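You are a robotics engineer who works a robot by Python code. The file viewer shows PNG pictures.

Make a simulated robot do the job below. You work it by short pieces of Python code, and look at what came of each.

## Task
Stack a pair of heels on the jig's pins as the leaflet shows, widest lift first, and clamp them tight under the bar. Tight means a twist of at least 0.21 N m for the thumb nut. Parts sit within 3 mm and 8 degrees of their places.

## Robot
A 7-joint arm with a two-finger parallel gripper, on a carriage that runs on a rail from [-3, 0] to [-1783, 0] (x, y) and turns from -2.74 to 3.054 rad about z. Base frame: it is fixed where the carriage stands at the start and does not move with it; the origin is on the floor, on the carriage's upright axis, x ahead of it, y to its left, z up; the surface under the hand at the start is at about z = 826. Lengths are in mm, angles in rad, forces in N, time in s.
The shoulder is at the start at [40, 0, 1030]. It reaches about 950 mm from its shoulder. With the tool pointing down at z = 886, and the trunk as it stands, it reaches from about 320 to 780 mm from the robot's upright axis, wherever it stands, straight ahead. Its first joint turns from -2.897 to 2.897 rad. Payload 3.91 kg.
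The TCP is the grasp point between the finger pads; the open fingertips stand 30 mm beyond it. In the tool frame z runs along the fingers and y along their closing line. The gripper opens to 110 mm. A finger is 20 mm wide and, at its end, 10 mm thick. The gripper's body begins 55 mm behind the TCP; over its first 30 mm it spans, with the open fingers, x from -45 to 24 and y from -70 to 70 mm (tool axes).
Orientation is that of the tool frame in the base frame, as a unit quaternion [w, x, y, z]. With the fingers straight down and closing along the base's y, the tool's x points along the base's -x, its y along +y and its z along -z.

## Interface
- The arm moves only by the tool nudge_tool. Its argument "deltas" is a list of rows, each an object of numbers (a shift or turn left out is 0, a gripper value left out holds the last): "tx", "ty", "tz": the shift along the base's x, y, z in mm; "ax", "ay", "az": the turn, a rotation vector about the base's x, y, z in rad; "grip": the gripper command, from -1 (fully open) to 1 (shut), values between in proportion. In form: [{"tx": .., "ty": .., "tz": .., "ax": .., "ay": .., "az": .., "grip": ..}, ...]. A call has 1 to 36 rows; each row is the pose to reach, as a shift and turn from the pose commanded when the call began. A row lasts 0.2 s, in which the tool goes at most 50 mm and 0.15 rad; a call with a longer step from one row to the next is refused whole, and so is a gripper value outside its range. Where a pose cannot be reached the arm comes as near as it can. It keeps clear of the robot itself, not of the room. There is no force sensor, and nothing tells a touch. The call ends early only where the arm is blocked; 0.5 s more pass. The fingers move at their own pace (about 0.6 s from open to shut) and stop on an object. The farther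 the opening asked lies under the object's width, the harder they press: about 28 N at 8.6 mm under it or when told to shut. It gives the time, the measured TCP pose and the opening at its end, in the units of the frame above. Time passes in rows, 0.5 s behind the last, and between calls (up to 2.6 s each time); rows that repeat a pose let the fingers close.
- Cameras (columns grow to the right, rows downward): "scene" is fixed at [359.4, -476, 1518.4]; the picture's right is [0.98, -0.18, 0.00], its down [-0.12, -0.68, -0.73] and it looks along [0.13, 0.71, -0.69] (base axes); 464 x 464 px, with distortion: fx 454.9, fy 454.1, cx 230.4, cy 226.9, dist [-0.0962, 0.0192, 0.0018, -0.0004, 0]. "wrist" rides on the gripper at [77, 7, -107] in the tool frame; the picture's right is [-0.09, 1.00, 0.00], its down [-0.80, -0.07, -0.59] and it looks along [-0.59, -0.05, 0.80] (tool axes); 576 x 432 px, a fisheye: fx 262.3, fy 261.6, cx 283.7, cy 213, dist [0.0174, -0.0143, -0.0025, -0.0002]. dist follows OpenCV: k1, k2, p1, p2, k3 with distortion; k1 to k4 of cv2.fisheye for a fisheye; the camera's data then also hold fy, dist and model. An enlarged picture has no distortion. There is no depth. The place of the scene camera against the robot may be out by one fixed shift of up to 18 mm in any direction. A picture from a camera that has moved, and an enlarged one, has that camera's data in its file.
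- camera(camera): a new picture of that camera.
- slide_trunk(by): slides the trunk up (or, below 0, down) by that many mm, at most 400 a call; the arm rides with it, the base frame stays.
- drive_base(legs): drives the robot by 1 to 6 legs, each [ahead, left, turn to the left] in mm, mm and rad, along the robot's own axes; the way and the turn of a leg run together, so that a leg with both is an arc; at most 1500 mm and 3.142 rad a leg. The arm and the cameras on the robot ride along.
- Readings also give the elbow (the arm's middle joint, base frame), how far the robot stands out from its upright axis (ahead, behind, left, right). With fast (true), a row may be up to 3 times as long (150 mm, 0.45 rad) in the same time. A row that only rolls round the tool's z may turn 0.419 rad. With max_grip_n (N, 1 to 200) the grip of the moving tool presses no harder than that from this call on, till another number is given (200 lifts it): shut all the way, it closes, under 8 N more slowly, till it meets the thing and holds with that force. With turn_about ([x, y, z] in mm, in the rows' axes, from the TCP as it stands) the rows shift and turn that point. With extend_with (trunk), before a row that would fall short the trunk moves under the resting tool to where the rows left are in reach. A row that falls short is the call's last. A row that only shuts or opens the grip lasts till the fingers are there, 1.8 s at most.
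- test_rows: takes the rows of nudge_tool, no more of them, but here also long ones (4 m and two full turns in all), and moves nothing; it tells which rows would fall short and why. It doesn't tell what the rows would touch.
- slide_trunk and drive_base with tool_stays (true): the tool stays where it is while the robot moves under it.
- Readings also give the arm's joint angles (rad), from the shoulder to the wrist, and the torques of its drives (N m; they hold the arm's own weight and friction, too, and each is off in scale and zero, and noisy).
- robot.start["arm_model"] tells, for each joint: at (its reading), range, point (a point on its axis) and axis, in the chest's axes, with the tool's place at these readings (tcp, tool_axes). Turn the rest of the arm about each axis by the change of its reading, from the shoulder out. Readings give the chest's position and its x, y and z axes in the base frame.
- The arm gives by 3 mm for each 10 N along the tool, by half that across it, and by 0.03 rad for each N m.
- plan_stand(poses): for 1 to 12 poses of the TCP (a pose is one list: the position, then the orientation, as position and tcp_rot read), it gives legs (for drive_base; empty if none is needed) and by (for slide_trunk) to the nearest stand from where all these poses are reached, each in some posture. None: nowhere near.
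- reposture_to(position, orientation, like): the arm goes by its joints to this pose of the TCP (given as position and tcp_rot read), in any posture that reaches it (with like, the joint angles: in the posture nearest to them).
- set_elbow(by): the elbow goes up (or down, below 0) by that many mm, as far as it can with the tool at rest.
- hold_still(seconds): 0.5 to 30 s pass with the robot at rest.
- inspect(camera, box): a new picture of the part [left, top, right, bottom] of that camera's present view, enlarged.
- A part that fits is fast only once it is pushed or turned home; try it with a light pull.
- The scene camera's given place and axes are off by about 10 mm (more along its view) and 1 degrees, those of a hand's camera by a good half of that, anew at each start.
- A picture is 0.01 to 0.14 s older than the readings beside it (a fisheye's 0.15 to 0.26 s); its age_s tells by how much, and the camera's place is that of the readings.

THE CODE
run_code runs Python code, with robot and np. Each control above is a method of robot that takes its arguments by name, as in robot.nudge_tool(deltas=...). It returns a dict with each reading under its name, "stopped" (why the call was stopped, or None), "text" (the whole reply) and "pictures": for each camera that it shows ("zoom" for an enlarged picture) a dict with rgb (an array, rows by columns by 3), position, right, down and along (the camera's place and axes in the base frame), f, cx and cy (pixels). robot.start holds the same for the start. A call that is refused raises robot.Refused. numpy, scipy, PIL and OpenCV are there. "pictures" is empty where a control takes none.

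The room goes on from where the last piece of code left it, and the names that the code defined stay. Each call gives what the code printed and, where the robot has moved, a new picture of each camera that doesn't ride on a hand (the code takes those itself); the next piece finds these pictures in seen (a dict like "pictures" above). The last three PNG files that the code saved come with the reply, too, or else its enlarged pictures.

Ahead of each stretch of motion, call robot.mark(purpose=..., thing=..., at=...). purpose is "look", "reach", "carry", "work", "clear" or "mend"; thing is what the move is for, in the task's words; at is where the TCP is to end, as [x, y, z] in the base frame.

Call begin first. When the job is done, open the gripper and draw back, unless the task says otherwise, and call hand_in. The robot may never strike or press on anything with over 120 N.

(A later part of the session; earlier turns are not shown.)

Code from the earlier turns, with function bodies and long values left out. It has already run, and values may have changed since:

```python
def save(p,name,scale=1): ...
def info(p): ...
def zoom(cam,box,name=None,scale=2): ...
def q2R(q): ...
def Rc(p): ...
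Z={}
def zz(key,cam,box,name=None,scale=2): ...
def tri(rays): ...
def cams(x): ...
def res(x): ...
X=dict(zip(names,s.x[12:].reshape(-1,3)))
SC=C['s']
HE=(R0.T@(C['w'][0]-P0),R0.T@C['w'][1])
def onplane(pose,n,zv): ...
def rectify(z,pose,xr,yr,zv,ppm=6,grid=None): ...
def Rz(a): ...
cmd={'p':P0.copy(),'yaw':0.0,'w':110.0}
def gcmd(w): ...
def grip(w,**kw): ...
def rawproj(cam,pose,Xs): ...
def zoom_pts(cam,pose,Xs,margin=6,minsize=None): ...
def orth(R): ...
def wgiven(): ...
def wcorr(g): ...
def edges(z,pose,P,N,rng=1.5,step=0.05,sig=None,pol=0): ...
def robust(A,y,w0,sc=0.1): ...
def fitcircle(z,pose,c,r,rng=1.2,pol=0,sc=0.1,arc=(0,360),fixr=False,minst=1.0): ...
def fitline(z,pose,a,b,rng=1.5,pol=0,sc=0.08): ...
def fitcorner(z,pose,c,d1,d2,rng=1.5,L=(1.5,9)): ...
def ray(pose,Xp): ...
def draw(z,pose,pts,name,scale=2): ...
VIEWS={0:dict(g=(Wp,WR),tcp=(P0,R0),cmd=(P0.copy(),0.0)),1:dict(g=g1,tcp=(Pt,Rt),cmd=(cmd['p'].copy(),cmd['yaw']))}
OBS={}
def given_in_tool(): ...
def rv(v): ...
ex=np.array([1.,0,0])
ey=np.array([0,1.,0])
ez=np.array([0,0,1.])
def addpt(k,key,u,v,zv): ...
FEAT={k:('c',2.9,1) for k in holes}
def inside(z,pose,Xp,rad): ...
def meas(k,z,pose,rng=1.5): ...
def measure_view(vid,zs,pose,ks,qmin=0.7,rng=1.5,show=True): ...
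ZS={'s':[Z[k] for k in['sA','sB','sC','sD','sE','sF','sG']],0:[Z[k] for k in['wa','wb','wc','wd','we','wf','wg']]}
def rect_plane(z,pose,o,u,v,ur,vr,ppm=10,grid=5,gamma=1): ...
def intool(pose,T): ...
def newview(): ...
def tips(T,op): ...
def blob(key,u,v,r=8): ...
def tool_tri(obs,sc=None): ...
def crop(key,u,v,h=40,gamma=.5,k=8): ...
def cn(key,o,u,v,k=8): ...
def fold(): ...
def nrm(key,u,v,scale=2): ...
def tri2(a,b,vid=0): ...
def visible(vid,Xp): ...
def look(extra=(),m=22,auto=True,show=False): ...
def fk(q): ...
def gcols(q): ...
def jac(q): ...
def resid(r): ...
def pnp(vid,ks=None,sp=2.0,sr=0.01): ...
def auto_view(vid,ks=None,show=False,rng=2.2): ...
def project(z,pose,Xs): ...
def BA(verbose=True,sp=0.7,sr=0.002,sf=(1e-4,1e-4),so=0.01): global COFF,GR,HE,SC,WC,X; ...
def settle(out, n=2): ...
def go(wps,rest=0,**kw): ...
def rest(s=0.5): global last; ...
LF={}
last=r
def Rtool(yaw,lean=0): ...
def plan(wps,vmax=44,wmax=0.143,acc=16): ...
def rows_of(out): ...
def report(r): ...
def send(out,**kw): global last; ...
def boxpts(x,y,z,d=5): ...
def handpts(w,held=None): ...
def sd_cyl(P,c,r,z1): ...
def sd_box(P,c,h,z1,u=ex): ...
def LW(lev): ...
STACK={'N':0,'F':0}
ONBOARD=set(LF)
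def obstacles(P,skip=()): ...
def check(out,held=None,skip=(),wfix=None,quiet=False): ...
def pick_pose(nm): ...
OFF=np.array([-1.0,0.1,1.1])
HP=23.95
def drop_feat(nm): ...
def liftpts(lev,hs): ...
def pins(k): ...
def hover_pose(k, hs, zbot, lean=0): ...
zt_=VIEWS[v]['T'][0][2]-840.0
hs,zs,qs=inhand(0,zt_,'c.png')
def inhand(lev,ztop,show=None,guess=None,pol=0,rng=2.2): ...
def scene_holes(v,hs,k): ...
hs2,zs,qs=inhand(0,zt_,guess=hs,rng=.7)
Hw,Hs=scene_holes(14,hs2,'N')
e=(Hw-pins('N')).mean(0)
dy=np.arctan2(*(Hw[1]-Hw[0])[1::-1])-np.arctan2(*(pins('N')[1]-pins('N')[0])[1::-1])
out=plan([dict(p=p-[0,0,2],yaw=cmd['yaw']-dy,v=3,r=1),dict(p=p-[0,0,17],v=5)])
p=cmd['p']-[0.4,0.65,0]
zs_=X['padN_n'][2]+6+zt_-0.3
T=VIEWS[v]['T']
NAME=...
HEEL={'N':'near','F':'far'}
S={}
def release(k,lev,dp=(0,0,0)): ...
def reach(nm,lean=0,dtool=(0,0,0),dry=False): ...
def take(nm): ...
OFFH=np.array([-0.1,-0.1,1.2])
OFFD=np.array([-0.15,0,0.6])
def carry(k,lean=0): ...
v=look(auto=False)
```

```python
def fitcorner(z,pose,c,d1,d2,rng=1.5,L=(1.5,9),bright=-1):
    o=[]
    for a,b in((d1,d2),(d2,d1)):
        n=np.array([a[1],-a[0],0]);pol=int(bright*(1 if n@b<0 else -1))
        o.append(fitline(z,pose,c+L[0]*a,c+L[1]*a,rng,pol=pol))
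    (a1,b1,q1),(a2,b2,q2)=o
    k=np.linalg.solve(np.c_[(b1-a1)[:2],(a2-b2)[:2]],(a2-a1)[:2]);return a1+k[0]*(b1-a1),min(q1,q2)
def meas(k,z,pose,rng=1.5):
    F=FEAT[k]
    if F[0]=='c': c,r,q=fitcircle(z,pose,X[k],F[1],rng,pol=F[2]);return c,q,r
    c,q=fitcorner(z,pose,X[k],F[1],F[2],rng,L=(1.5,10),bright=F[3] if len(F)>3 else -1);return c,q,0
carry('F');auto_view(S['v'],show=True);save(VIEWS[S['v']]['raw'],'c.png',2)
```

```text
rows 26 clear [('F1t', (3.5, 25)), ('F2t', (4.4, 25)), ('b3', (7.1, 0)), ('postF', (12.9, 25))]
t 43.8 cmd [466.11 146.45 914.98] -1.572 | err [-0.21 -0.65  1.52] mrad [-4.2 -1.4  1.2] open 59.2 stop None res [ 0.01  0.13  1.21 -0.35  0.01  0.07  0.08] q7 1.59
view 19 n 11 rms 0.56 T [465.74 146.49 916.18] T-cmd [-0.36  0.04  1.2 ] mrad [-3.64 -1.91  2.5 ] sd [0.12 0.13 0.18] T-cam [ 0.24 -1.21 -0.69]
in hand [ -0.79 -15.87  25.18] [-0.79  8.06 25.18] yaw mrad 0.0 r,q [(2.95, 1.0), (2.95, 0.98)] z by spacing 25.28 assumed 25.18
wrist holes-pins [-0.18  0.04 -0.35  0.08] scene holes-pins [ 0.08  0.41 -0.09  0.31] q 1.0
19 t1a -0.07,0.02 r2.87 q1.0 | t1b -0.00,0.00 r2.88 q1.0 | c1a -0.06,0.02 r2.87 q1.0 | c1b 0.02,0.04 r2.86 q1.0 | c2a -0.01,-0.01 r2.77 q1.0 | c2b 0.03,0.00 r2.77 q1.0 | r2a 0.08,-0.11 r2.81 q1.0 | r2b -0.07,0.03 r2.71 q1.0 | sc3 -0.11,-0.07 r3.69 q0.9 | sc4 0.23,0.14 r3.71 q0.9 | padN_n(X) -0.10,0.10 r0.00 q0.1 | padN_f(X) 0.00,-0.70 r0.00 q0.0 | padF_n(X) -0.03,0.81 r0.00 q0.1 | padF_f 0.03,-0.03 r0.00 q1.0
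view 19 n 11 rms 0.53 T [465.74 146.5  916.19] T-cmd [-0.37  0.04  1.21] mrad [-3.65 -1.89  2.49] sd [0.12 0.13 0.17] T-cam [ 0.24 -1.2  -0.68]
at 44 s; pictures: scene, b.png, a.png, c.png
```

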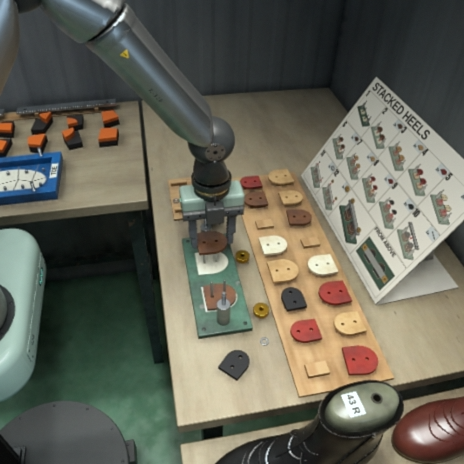

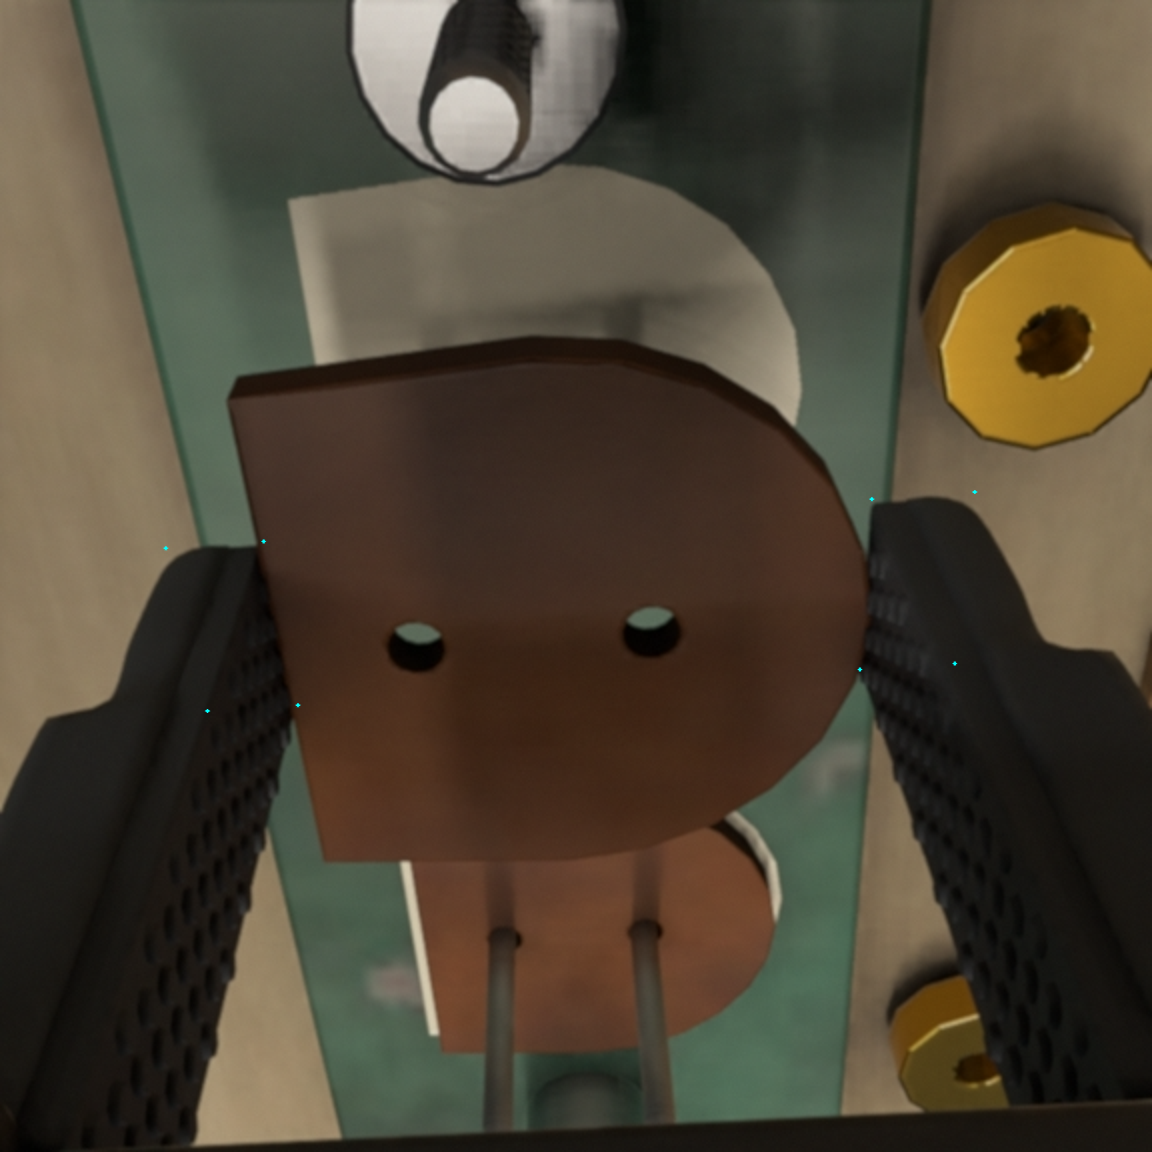

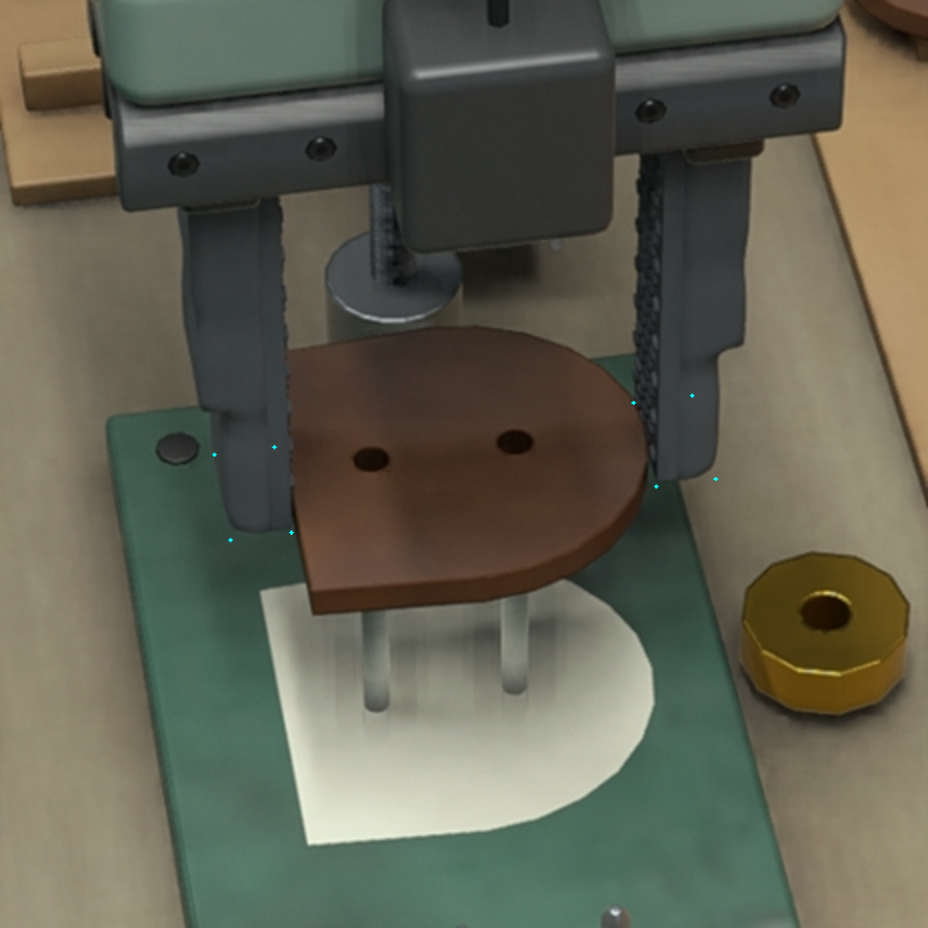

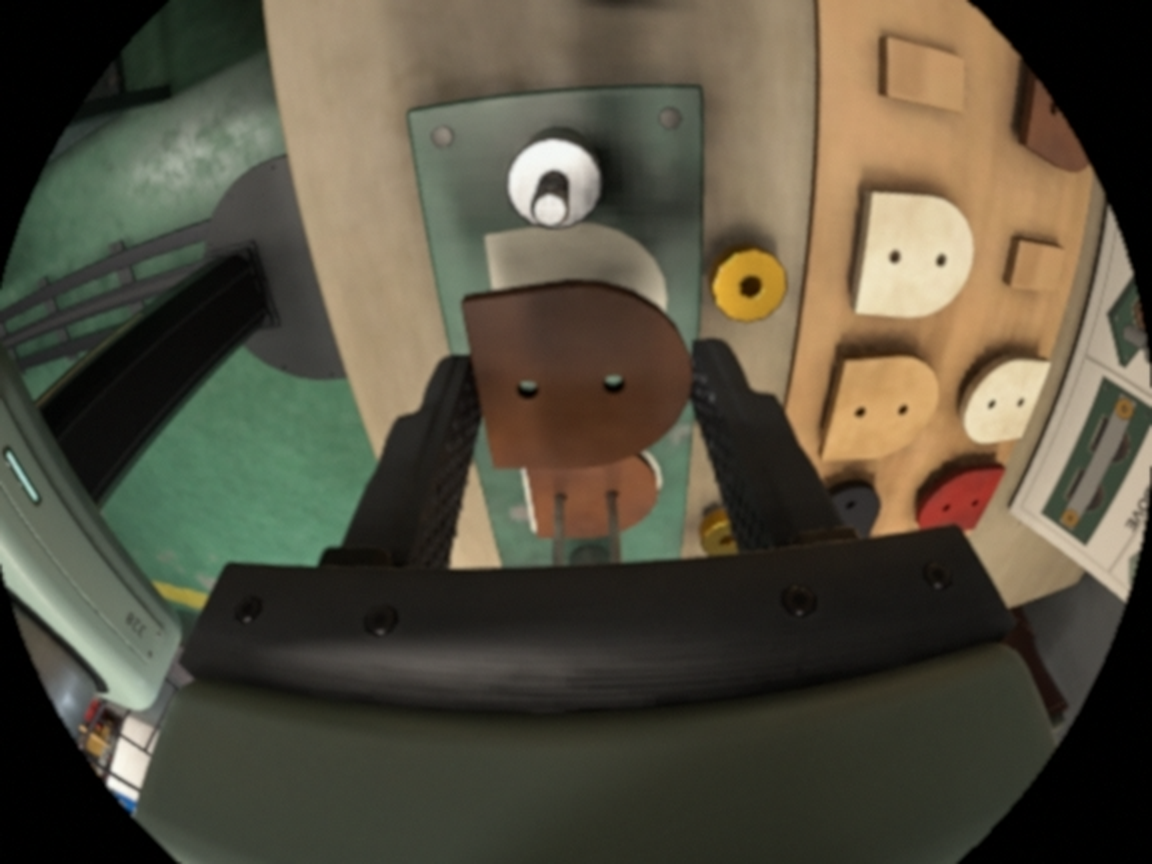

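```python
ZJ=X['padN_n'][2];TH=6.0
def insert():
    k,lev,v=S['k'],S['lev'],S['v'];V=VIEWS[v];Hw=0.65*S['Hw']+0.35*S['Hs'];Pn=pins(k)
    e=(Hw-Pn).mean(0);dy=np.arctan2(*(S['Hw'][1]-S['Hw'][0])[1::-1])-np.arctan2(*(Pn[1]-Pn[0])[1::-1]);off=V['T'][0]-cmd['p']
    assert np.linalg.norm(e[:2])<2.5 and np.linalg.norm((S['Hw']-S['Hs'])[:,:2],axis=1).max()<1.0
    p=cmd['p']-np.r_[(e+0.5*(OFFD-off))[:2],0]
    ztop=S['Hw'][:,2].mean()-V['T'][0][2]          # top of the lift, from the TCP
    low=(np.array([[10,0,30],[-10,0,30]])@V['T'][1].T)[:,2].min()
    base=ZJ+TH*STACK[k];zs=max(base+TH-ztop,base+0.2-low)-OFFD[2]-0.2
    robot.mark(purpose='carry',thing=f'{NAME[lev]}, down the {HEEL[k]} pins',at=[p[0],p[1],zs])
    z1=p[2]-15;wp=[dict(p=p-[0,0,2],yaw=cmd['yaw']-dy*.7,v=3,r=1)]
    if zs<z1-8: wp+=[dict(p=[p[0],p[1],z1],v=6),dict(p=[p[0],p[1],zs+5],v=13)]
    go(wp+[dict(p=[p[0],p[1],zs],v=4.5)]);rest();v=look();T=VIEWS[v]['T'];Hn=T[0]+S['hs2']@T[1].T
    d=slip(VIEWS[S['v']]['zw'],VIEWS[v]['zw'])
    S['gap']=Hn[:,2].mean()-TH-base;S['e']=(Hn-Pn).mean(0);print('seat: gap',round(S['gap'],2),'centre',S['e'][:2],'slip',d)
    return abs(S['gap'])<1.6 and np.abs(d).max()<0.6
def outline(z,lev,hs):
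    # offsets of the held lift's far and near side edges (top face)
    L,W=LW(lev);u=(hs[1]-hs[0])/np.linalg.norm(hs[1]-hs[0]);n=np.cross(ez,u);n=n*np.sign(n[0]);ts=np.linspace(-10,L-14-W/2-4,12)[:,None];o=[]
    for s_ in(1,-1):
        t,st=edges(z,HE,hs[0]+ts*u+s_*n*(W/2-0.5),np.tile(s_*n,(12,1)),0.1 if 0 else 1.6);o.append(np.median(t))
    return np.array(o)
def slip(z0,z1):
    # shift of the lift's face between two hand-camera pictures, in mm, near its flat corners
    L,W=LW(S['lev']);hs=S['hs2'];o=[]
    for sx in(1,-1):
        c=hs[0]+[sx*(W/2-1),-14,0];ims=[rect_plane(z,HE,c,ex,ey,(-4,4),(-1,7),10,None).astype('f4') for z in(z0,z1)]
        prof=[np.abs(np.gradient(im[25:75].mean(0),axis=0)).sum(1) for im in ims];prof=[p_/p_.max() for p_ in prof]
        cc=np.correlate(prof[1]-prof[1].mean(),prof[0]-prof[0].mean(),'same');o.append((cc.argmax()-len(cc)//2)/10)
    return np.array(o)
ok=insert();print(ok)
```

```text
t 46.1 cmd [466.18 146.31 862.53] -1.573 | err [-0.38  0.89  0.47] mrad [1.4 1.4 5.3] open 59.2 stop None res [ 0.92 -0.42  1.29 -0.92  0.05  0.09 -0.03] q7 1.524
view 20 n 10 rms 0.65 T [465.86 145.87 864.25] T-cmd [-0.32 -0.44  1.72] mrad [ 1.95 -1.5   3.39] sd [0.07 0.08 0.1 ] T-cam [ 0.22 -0.53 -0.59]
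seat: gap 0.92 centre [-0.16 -0.42] slip [0.  0.1]
True
at 47 s; pictures: scene, b.png, a.png
```

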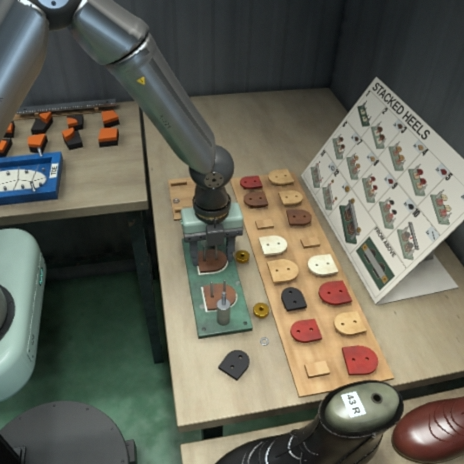

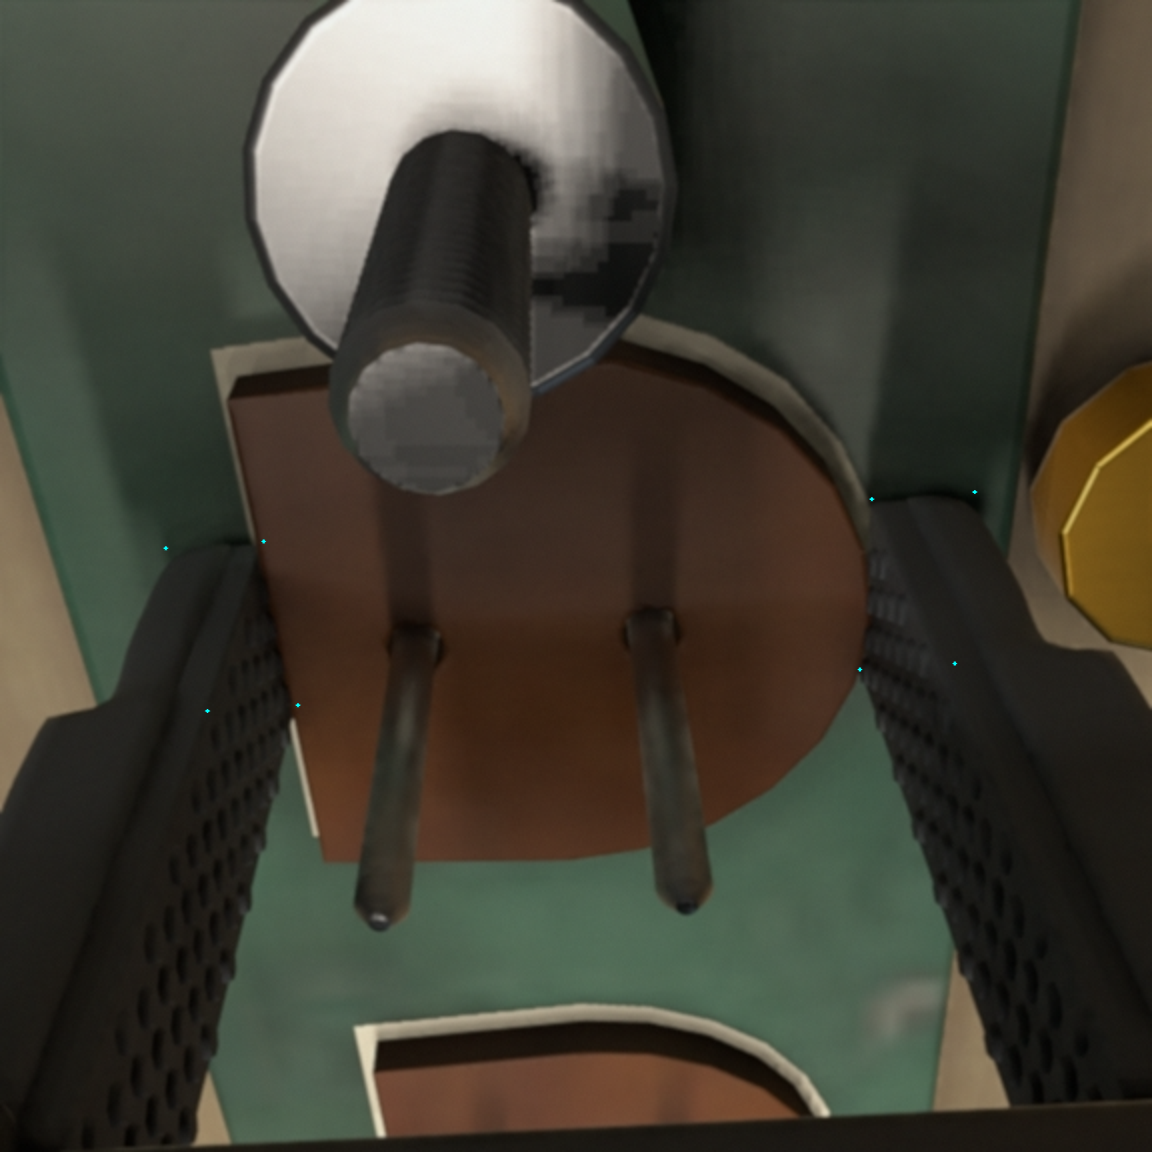

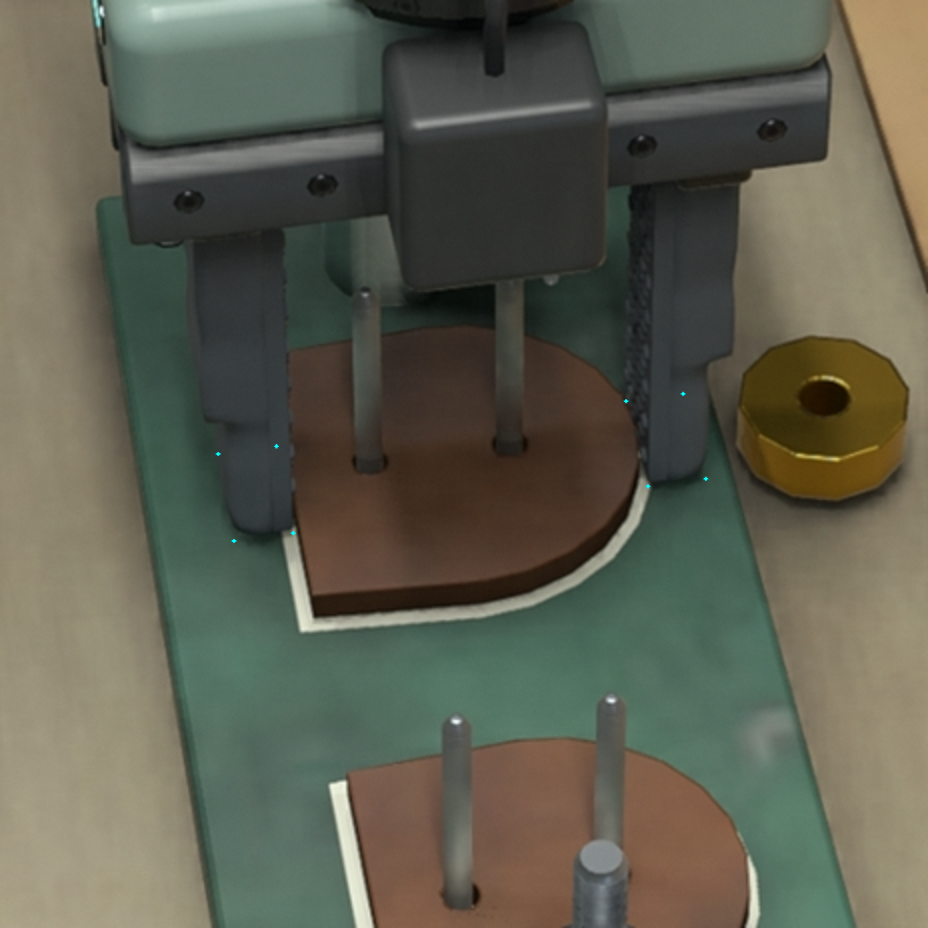

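```python
OFFD=np.array([-0.25,-0.15,1.2])
PH={}
def fitpoly(z,pose,c,ap,rng=1.0,ph=None,n=12,pol=0,arc=None):
    c=np.array(c,float);a=np.radians(np.arange(0,360,2.5))
    if arc is not None: a=a[arc(a)]
    N=np.c_[np.cos(a),np.sin(a),0*a];seg=2*np.pi/n
    shape=lambda ph:1/np.cos((a-ph+seg/2)%seg-seg/2)
    for it in range(3):
        r0=ap*(shape(ph) if ph is not None and it else 1.012*np.ones(len(a)));t,st=edges(z,pose,c+r0[:,None]*N,N,rng if it==0 else .7,pol=pol);w=(st>1)*1.;best=None
        for p_ in np.arange(0,seg,seg/30):
            x,e=robust(np.c_[N[:,:2],shape(p_)],r0+t,w,0.08);cost=np.sum(w*np.minimum(e**2,.04))
            if best is None or cost<best[0]: best=(cost,p_,x,e)
        _,ph,x,e=best;c[:2]+=x[:2];ap=x[2]
    return c,ap,np.mean((np.abs(e)<.2)&(w>0)),ph
def meas(k,z,pose,rng=1.5):
    F=FEAT[k]
    if F[0]=='c': c,r,q=fitcircle(z,pose,X[k],F[1],rng,pol=F[2]);return c,q,r
    if F[0]=='p': c,r,q,ph=fitpoly(z,pose,X[k],F[1],min(rng,1.2));return c,q,r
    c,q=fitcorner(z,pose,X[k],F[1],F[2],rng,L=(1.5,10),bright=F[3] if len(F)>3 else -1);return c,q,0
for vid,z,ps,k in[('s',Z['sA'],SC,'nutN'),('s',Z['sB'],SC,'nutF'),(0,Z['wa'],VIEWS[0]['pose'],'nutN'),(0,Z['wa'],VIEWS[0]['pose'],'nutF'),(19,VIEWS[19]['zw'],VIEWS[19]['pose'],'nutF')]:
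    c,ap,q,ph=fitpoly(z,ps,X[k],13.3);print(vid,k,c-X[k],round(ap,2),round(q,2),round(np.degrees(ph),1))
for vid,z,ps,k in[('s',Z['sA'],SC,'studN'),('s',Z['sB'],SC,'studF'),(0,Z['we'],VIEWS[0]['pose'],'studN'),(0,Z['wa'],VIEWS[0]['pose'],'studF'),(19,VIEWS[19]['zw'],VIEWS[19]['pose'],'studF'),(20,VIEWS[20]['zw'],VIEWS[20]['pose'],'studF'),(11,VIEWS[11]['raw'],VIEWS[11]['pose'],'studN')]:
    c,r_,q=fitcircle(z,ps,X[k],3.1,0.8,pol=-1);print(vid,k,c-X[k],round(r_,2),round(q,2))
release('F',0,np.array([0,0.2,-0.8]))
reach('t1');take('t1');carry('F')
```

```text
s nutN [0.19 0.06 0.  ] 13.5 0.72 21.0
s nutF [0.24 0.59 0.  ] 13.97 0.55 13.0
0 nutN [-0.29  0.3   0.  ] 13.87 0.9 22.0
0 nutF [-0.41 -0.07  0.  ] 13.9 0.95 12.0
19 nutF [-0.2   0.24  0.  ] 13.92 0.8 13.0
s studN [0.21 0.76 0.  ] 2.99 0.62
s studF [0.16 0.81 0.  ] 2.88 0.94
0 studN [ 0.41 -0.17  0.  ] 2.97 1.0
0 studF [0.25 0.07 0.  ] 2.95 1.0
19 studF [-0.2  -0.21  0.  ] 3.03 1.0
20 studF [-0.16 -0.27  0.  ] 3.04 0.9
11 studN [-0.08  0.34  0.  ] 2.6 0.69
t 47.4 cmd [466.18 146.51 861.73] -1.573 | err [-0.08 -0.81  1.67] mrad [4.2 1.4 5.3] open 67.8 stop None res [ 0.41 -0.54  0.93 -0.52  0.06  0.05  0.08] q7 1.522
rows 10 clear [('t1', (3.0, 9)), ('stackF', (3.8, 0)), ('c2', (6.5, 8)), ('F2t', (9.8, 3))]
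t 49.9 cmd [603.87  92.75 863.87] -1.572 | err [-0.87  0.05  0.33] mrad [-0.  -2.8  4. ] open 67.1 stop None res [-0.08 -0.19  1.26 -0.18  0.01  0.12  0.12] q7 1.44
t 50.4 cmd [603.87  92.75 863.87] -1.572 | err [-0.77  0.15  0.13] mrad [-0.  -2.8  4. ] open 57.5 stop None res [ 0.53 -0.64  1.05 -0.83  0.05  0.06  0.07] q7 1.44
view 21 n 4 rms 0.19 T [603.55  91.25 864.99] T-cmd [-0.32 -1.5   1.12] mrad [-1.26 -1.41  0.81] sd [0.16 0.21 0.44] T-cam [-1.37  0.58 -0.6 ]
in hand [  1.71 -15.1   25.02] [ 1.78  8.83 25.02] yaw mrad 2.6 r,q [(2.93, 1.0), (2.88, 1.0)] z by spacing 25.13 assumed 25.02
rows 8 clear [('F1t', (3.5, 7)), ('F2t', (4.5, 7)), ('c2', (10.5, 0)), ('postF', (14.0, 7))]
t 52.4 cmd [465.39 143.89 914.82] -1.574 | err [2.01 2.01 1.38] mrad [-0.  -2.8  5.8] open 57.5 stop None res [ 0.29 -0.05  0.93 -0.91  0.08  0.06  0.11] q7 1.585
view 22 n 9 rms 0.53 T [467.02 145.27 916.4 ] T-cmd [1.63 1.38 1.58] mrad [-1.29 -1.41  2.62] sd [0.17 0.15 0.23] T-cam [-0.2  -0.99  0.61]
in hand [  1.74 -15.12  25.02] [ 1.72  8.81 25.02] yaw mrad -0.7 r,q [(2.93, 1.0), (2.92, 1.0)] z by spacing 25.11 assumed 25.02
wrist holes-pins [1.83 1.43 1.66 1.41] scene holes-pins [2.03 1.59 1.85 1.56] q 1.0
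at 53 s; pictures: scene, b.png, a.png
```

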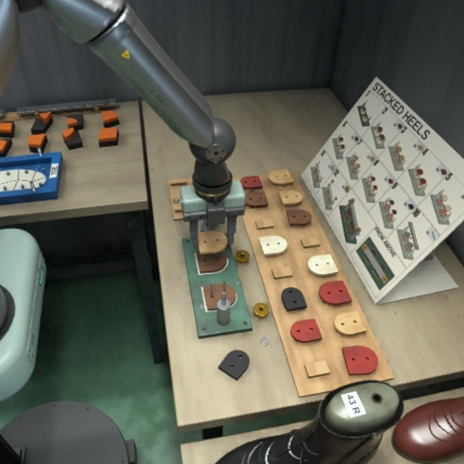

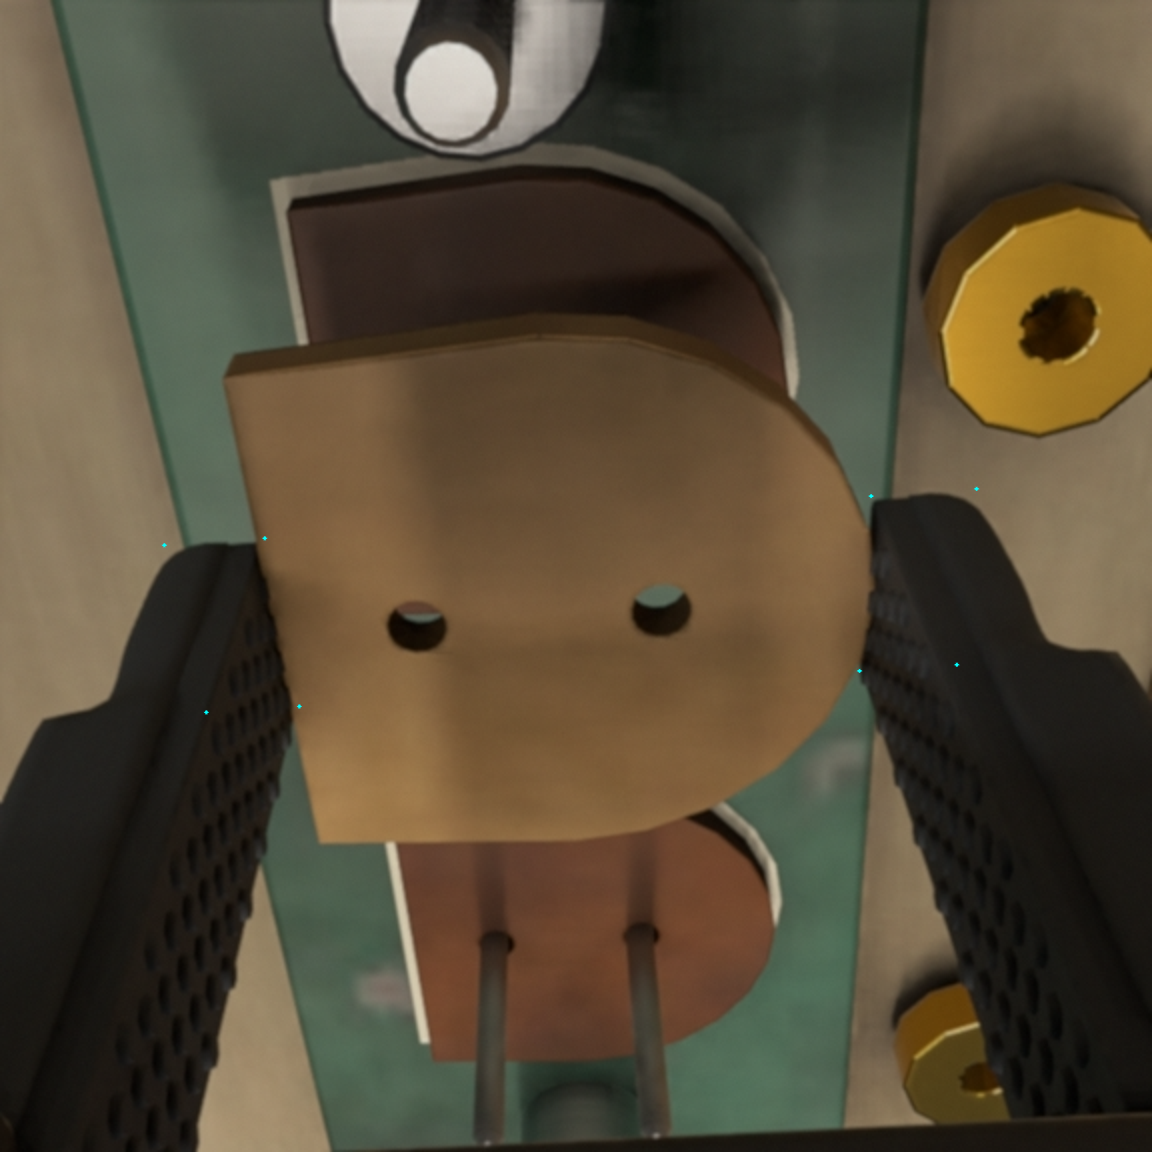

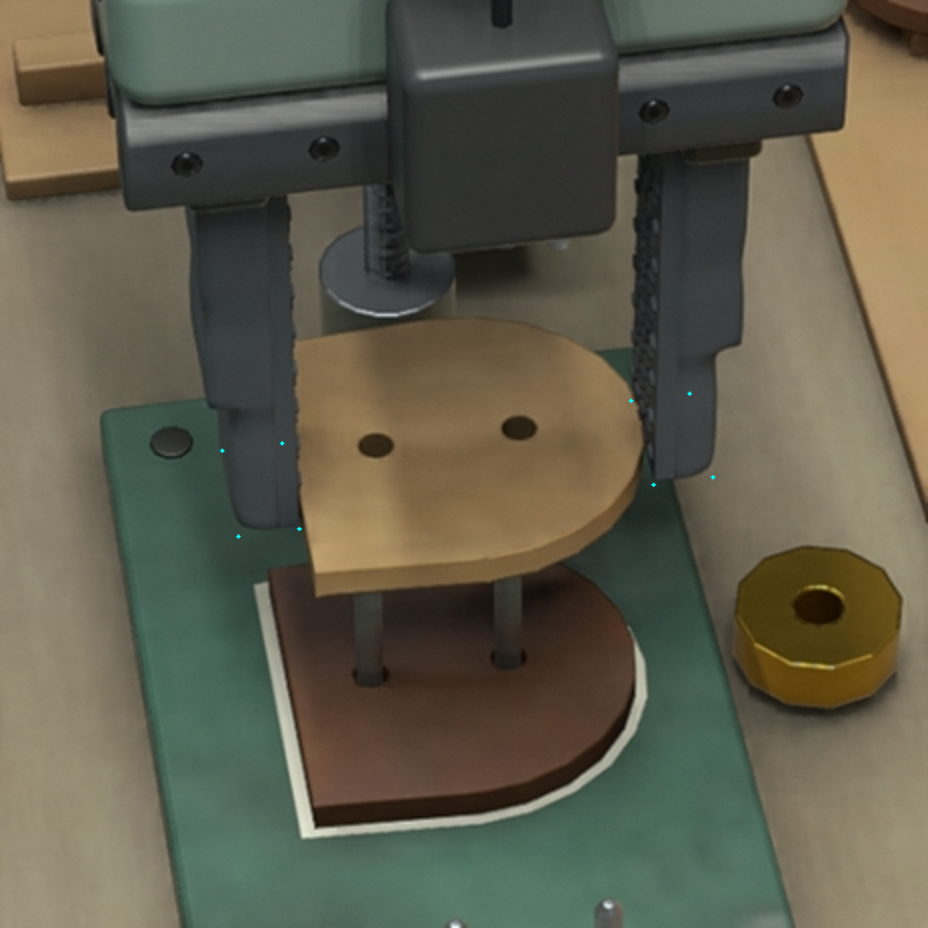

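```python
def remeasure():
    v=look();S['v']=v;S['Hw'],S['Hs']=scene_holes(v,S['hs2'],S['k'])
def adjust(dz=-2.5):
    V=VIEWS[S['v']];Hw=0.65*S['Hw']+0.35*S['Hs'];e=(Hw-pins(S['k'])).mean(0);off=V['T'][0]-cmd['p']
    p=cmd['p']-np.r_[(e+0.5*(OFFD-off))[:2],-dz]
    robot.mark(purpose='carry',thing=f"{NAME[S['lev']]}, onto the {HEEL[S['k']]} pins",at=list(p));go([dict(p=p,v=2)]);rest();remeasure()
adjust()
```

```text
t 53.5 cmd [464.51 143.18 912.32] -1.574 | err [1.39 2.12 1.98] mrad [-0.  -2.8  5.8] open 57.5 stop None res [ 0.42 -0.74  1.07 -0.16  0.07 -0.01  0.06] q7 1.58
view 23 n 9 rms 0.52 T [465.82 143.86 914.21] T-cmd [1.3  0.67 1.89] mrad [-1.53 -1.39  2.37] sd [0.16 0.14 0.23] T-cam [ 0.32 -0.78 -0.5 ]
wrist holes-pins [ 0.63  0.01  0.46 -0.01] scene holes-pins [0.81 0.15 0.64 0.12] q 1.0
at 54 s; pictures: scene, b.png, a.png
```

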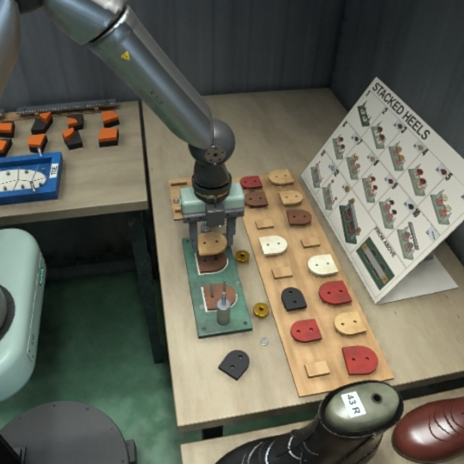

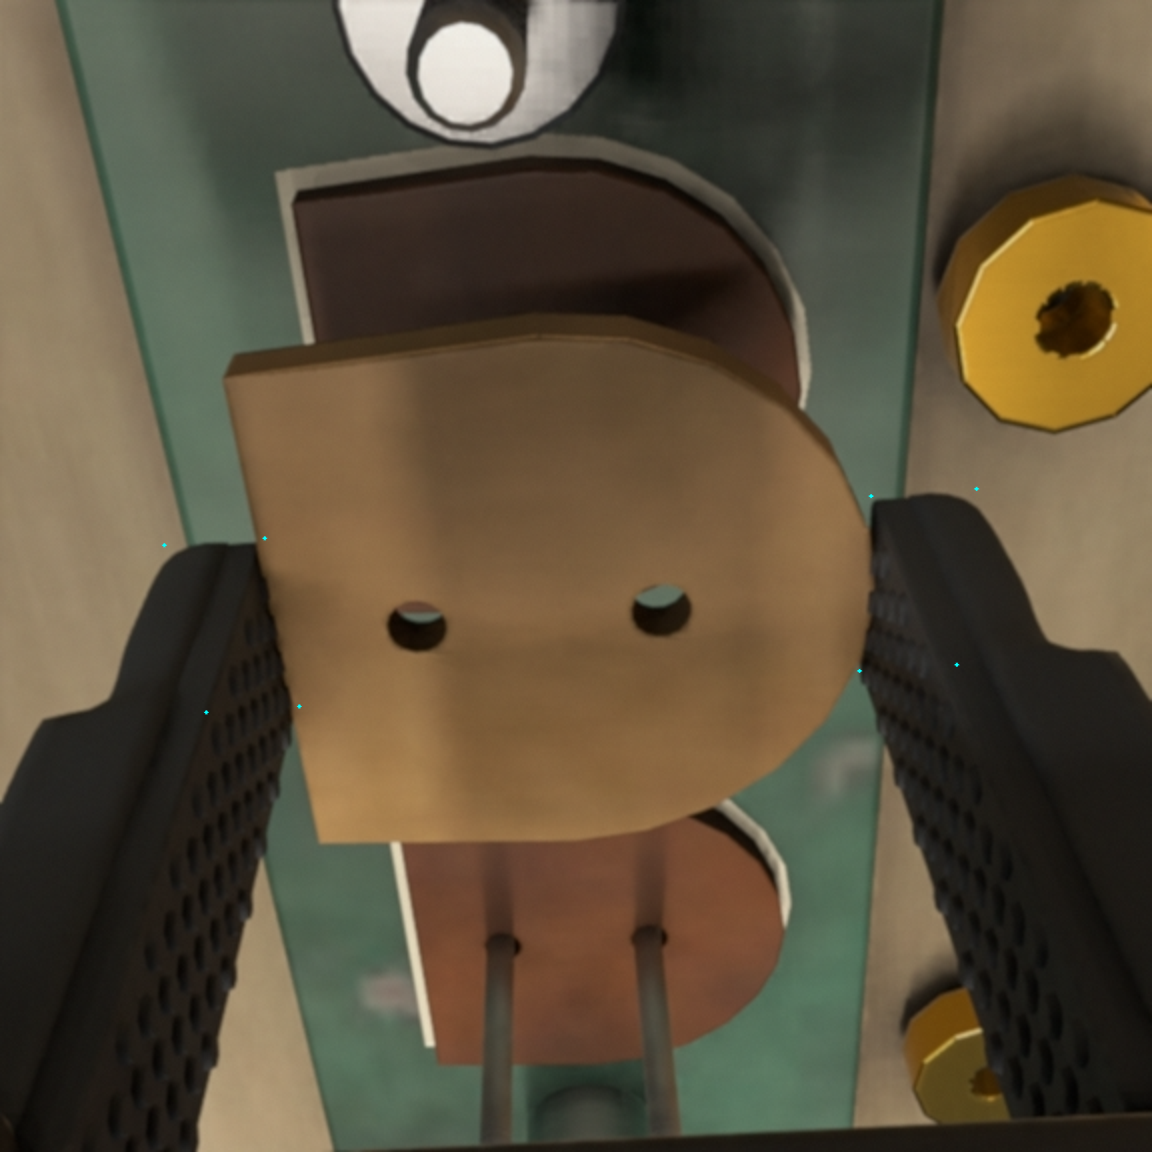

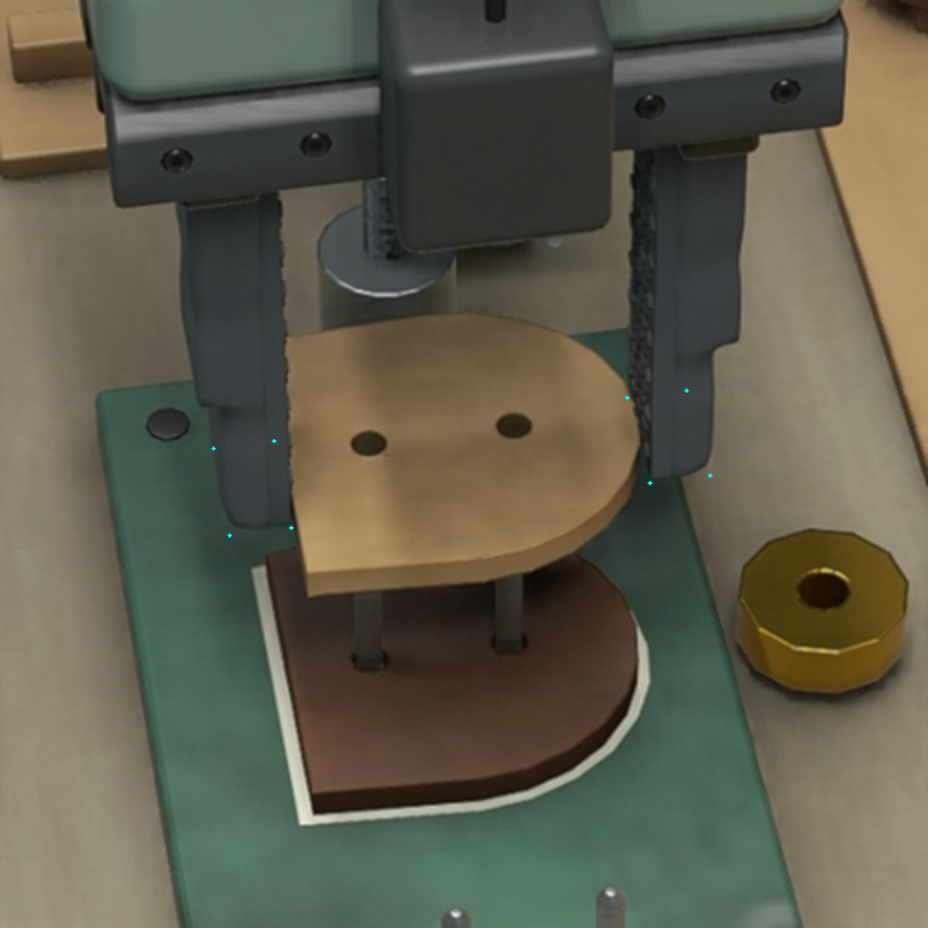

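```python
FEAT.update(nutN=('p',13.9),nutF=('p',13.9),studN=('c',3.0,-1),studF=('c',3.0,-1))
for k in['nutN','nutF','studN','studF']:
    for vid in('s',0,1): 
        if (vid,k) in OBS: OBS[(vid,k)]=(OBS[(vid,k)][0],0.5)
measure_view('s',ZS['s'],SC,['studN','studF'],qmin=.6,rng=1.0);measure_view(0,ZS[0],VIEWS[0]['pose'],['nutN','nutF','studN','studF'],rng=1.0)
for v in(19,20,22,23): measure_view(v,[VIEWS[v]['zw']],VIEWS[v]['pose'],['nutF','studF'],rng=1.0)
for v in(11,14): measure_view(v,ZS[v],VIEWS[v]['pose'],['nutN','studN'],rng=1.0)
BA(True)
ZJ=X['padN_n'][2]
for nm,F in LF.items():
    h1,h2=(X[nm+'b'],X[nm+'a']) if F['rev'] else (X[nm+'a'],X[nm+'b']);u=(h2-h1);u[2]=0;F['h1']=h1;F['u']=u/np.linalg.norm(u)
for k in['padN_n','t1a','N1t','N2t','F1t','F2t','studN','studF','nutN','nutF']: print(k,X[k])
S['hs2'],_,_=inhand(1,S['zt'],guess=S['hs2'],rng=.7);S['Hw'],S['Hs']=scene_holes(23,S['hs2'],'F')
HEDGE=0.35
def insert():
    k,lev,v=S['k'],S['lev'],S['v'];V=VIEWS[v];Hw=0.65*S['Hw']+0.35*S['Hs'];Pn=pins(k)
    e=(Hw-Pn).mean(0);dy=np.arctan2(*(S['Hw'][1]-S['Hw'][0])[1::-1])-np.arctan2(*(Pn[1]-Pn[0])[1::-1]);off=V['T'][0]-cmd['p']
    assert np.linalg.norm(e[:2])<2.8 and np.linalg.norm((S['Hw']-S['Hs'])[:,:2],axis=1).max()<1.0
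    p=cmd['p']-np.r_[(e+HEDGE*(OFFD-off))[:2],0];p2=cmd['p']-np.r_[(e+0.7*(OFFD-off))[:2],0]
    ztop=S['Hw'][:,2].mean()-V['T'][0][2]
    low=(np.array([[10,0,30],[-10,0,30]])@V['T'][1].T)[:,2].min()
    base=ZJ+TH*STACK[k];zs=max(base+TH-ztop,base+0.2-low)-OFFD[2]-0.2
    robot.mark(purpose='carry',thing=f'{NAME[lev]}, down the {HEEL[k]} pins',at=[p2[0],p2[1],zs])
    z1=S['Hw'][:,2].mean()-TH;z1=p[2]-(z1-872);wp=[dict(p=p-[0,0,1.5],yaw=cmd['yaw']-dy*.7,v=2.5,r=.7)]
    if zs<z1-8: wp+=[dict(p=[p[0],p[1],z1],v=5.5),dict(p=[p2[0],p2[1],zs+5],v=13)]
    else: p2=p
    go(wp+[dict(p=[p2[0],p2[1],zs],v=4.5)]);rest();v=look();T=VIEWS[v]['T'];Hn=T[0]+S['hs2']@T[1].T
    d=slip(VIEWS[S['v']]['zw'],VIEWS[v]['zw'])
    S['gap']=Hn[:,2].mean()-TH-base;S['e']=(Hn-Pn).mean(0);print('seat: gap',round(S['gap'],2),'centre',S['e'][:2],'slip',d)
    return abs(S['gap'])<1.9 and np.abs(d).max()<0.6
ok=insert();print(ok)
```

```text
s studN 0.21,0.76 r2.99 q0.6 | studF 0.25,0.67 r2.88 q0.9
0 nutN -0.11,0.21 r13.91 q0.8 | nutF -0.31,-0.06 r13.92 q0.9 | studN 0.41,-0.17 r2.97 q1.0 | studF 0.31,0.10 r2.95 q1.0
19 studF -0.20,-0.21 r3.03 q1.0
20 studF -0.16,-0.27 r3.04 q0.9
22 studF -0.12,-0.19 r3.03 q1.0
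23 
11 studN -0.24,-0.03 r2.85 q0.9
14 
cost 122.3 1242 scene [7.41 1.01 4.33] [-0.09 -1.31 -0.76] wrist [-4.82 -3.39  9.12] [ 0.57  0.08 -0.64] HE [ 75.03   1.86 -97.65] sd [0.12 0.17 0.27] [0.17 0.18 0.3 ]
 fw,fs,ko % [-0.   -0.   -0.11] [0.01 0.01 0.4 ] corner [ 9.6   0.91 29.65] LED [  6.7  -57.52 -88.72] jig [433.88  24.2  832.03] holes 23.984239003254686
 big [((1, 'postN'), 1.8), ((0, 'barc1'), 1.7), ((7, 'padN_f'), 1.6), ((0, 't4b'), 1.6), (('s', 'barc1'), 1.3), ((0, 'kAc1'), 1.3)] rms 0.33
 fingers [-0.58 -0.24  0.96 -0.85 -0.    0.02 -0.35  1.14  0.23 -1.15  0.34 -0.24 -0.87  0.05  0.88  0.82  0.01 -0.31 -0.21 -1.15 -0.31 -0.23  0.12 -0.3   0.08 -0.88
  0.01 -0.04  0.11  0.04  0.47 -0.96 -1.18  0.87 -0.02 -0.05  0.02  0.23  0.   -0.17 -0.14  0.  ]
  15 T-cmd [ 0.44  0.63 -0.17] [ 2.69 -1.6   1.59] T-read [-0.97  0.97  1.05] T-cam [-0.32  0.27  0.37] lag [0. 0. 0.]
  16 T-cmd [-0.53 -0.08  0.97] [ 3.77 -1.44  0.89] T-read [ 0.36  0.11 -0.27] T-cam [-0.01 -0.41 -1.27] lag [0. 0. 0.]
  17 T-cmd [0.53 0.16 1.17] [-0.17  0.14 -0.43] T-read [ 0.62 -0.9   0.07] T-cam [0.28 1.15 0.19] lag [0. 0. 0.]
  19 T-cmd [-0.27  0.53  1.38] [-4.02 -1.14  3.33] T-read [ 0.23  1.08 -0.05] T-cam [ 0.35 -0.68 -0.55] lag [0. 0. 0.]
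  20 T-cmd [-0.31 -0.03  1.69] [ 2.88 -1.57  4.27] T-read [ 0.06 -0.92  1.02] T-cam [ 0.16 -0.21 -0.55] lag [0. 0. 0.]
  21 T-cmd [-0.02 -1.04  1.01] [-0.09 -1.78  1.76] T-read [ 0.75 -1.19  0.88] T-cam [-1.19  0.92 -0.61] lag [0. 0. 0.]
  22 T-cmd [1.65 1.81 1.6 ] [-1.25 -1.6   3.56] T-read [-0.56 -0.09  0.32] T-cam [-0.27 -0.56  0.63] lag [0. 0. 0.]
  23 T-cmd [1.26 1.05 1.89] [-0.82 -1.99  3.38] T-read [-0.12 -1.16 -0.19] T-cam [ 0.14 -0.47 -0.44] lag [0. 0. 0.]
padN_n [433.88  24.2  832.03]
t1a [587.89  93.44 839.87]
N1t [450.18  53.9  878.12]
N2t [474.18  53.94 878.12]
F1t [450.06 145.93 878.11]
F2t [474.2  145.94 878.11]
studN [462.09   0.01 911.1 ]
studF [461.9  199.82 911.09]
nutN [535.71  10.97 834.49]
nutF [529.67 150.88 834.5 ]
in hand [  1.7  -15.15  25.02] [ 1.7   8.83 25.02] yaw mrad -0.2 r,q [(2.94, 1.0), (2.92, 0.92)] z by spacing 24.9 assumed 25.02
wrist holes-pins [ 0.62 -0.02  0.45 -0.03] scene holes-pins [0.8  0.14 0.64 0.09] q 1.0
t 55.7 cmd [464.97 144.   867.66] -1.573 | err [1.13 1.1  1.24] mrad [0.  0.  5.5] open 57.5 stop None res [ 0.4  -0.63  0.71 -0.29  0.08 -0.03  0.08] q7 1.531
view 24 n 9 rms 0.41 T [465.63 144.04 868.89] T-cmd [0.66 0.04 1.23] mrad [-2.23 -1.14  3.22] sd [0.06 0.06 0.09] T-cam [-0.23 -1.01  0.82]
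seat: gap -0.17 centre [ 0.37 -0.25] slip [0.  0.1]
True
at 56 s; pictures: scene, b.png, a.png
```

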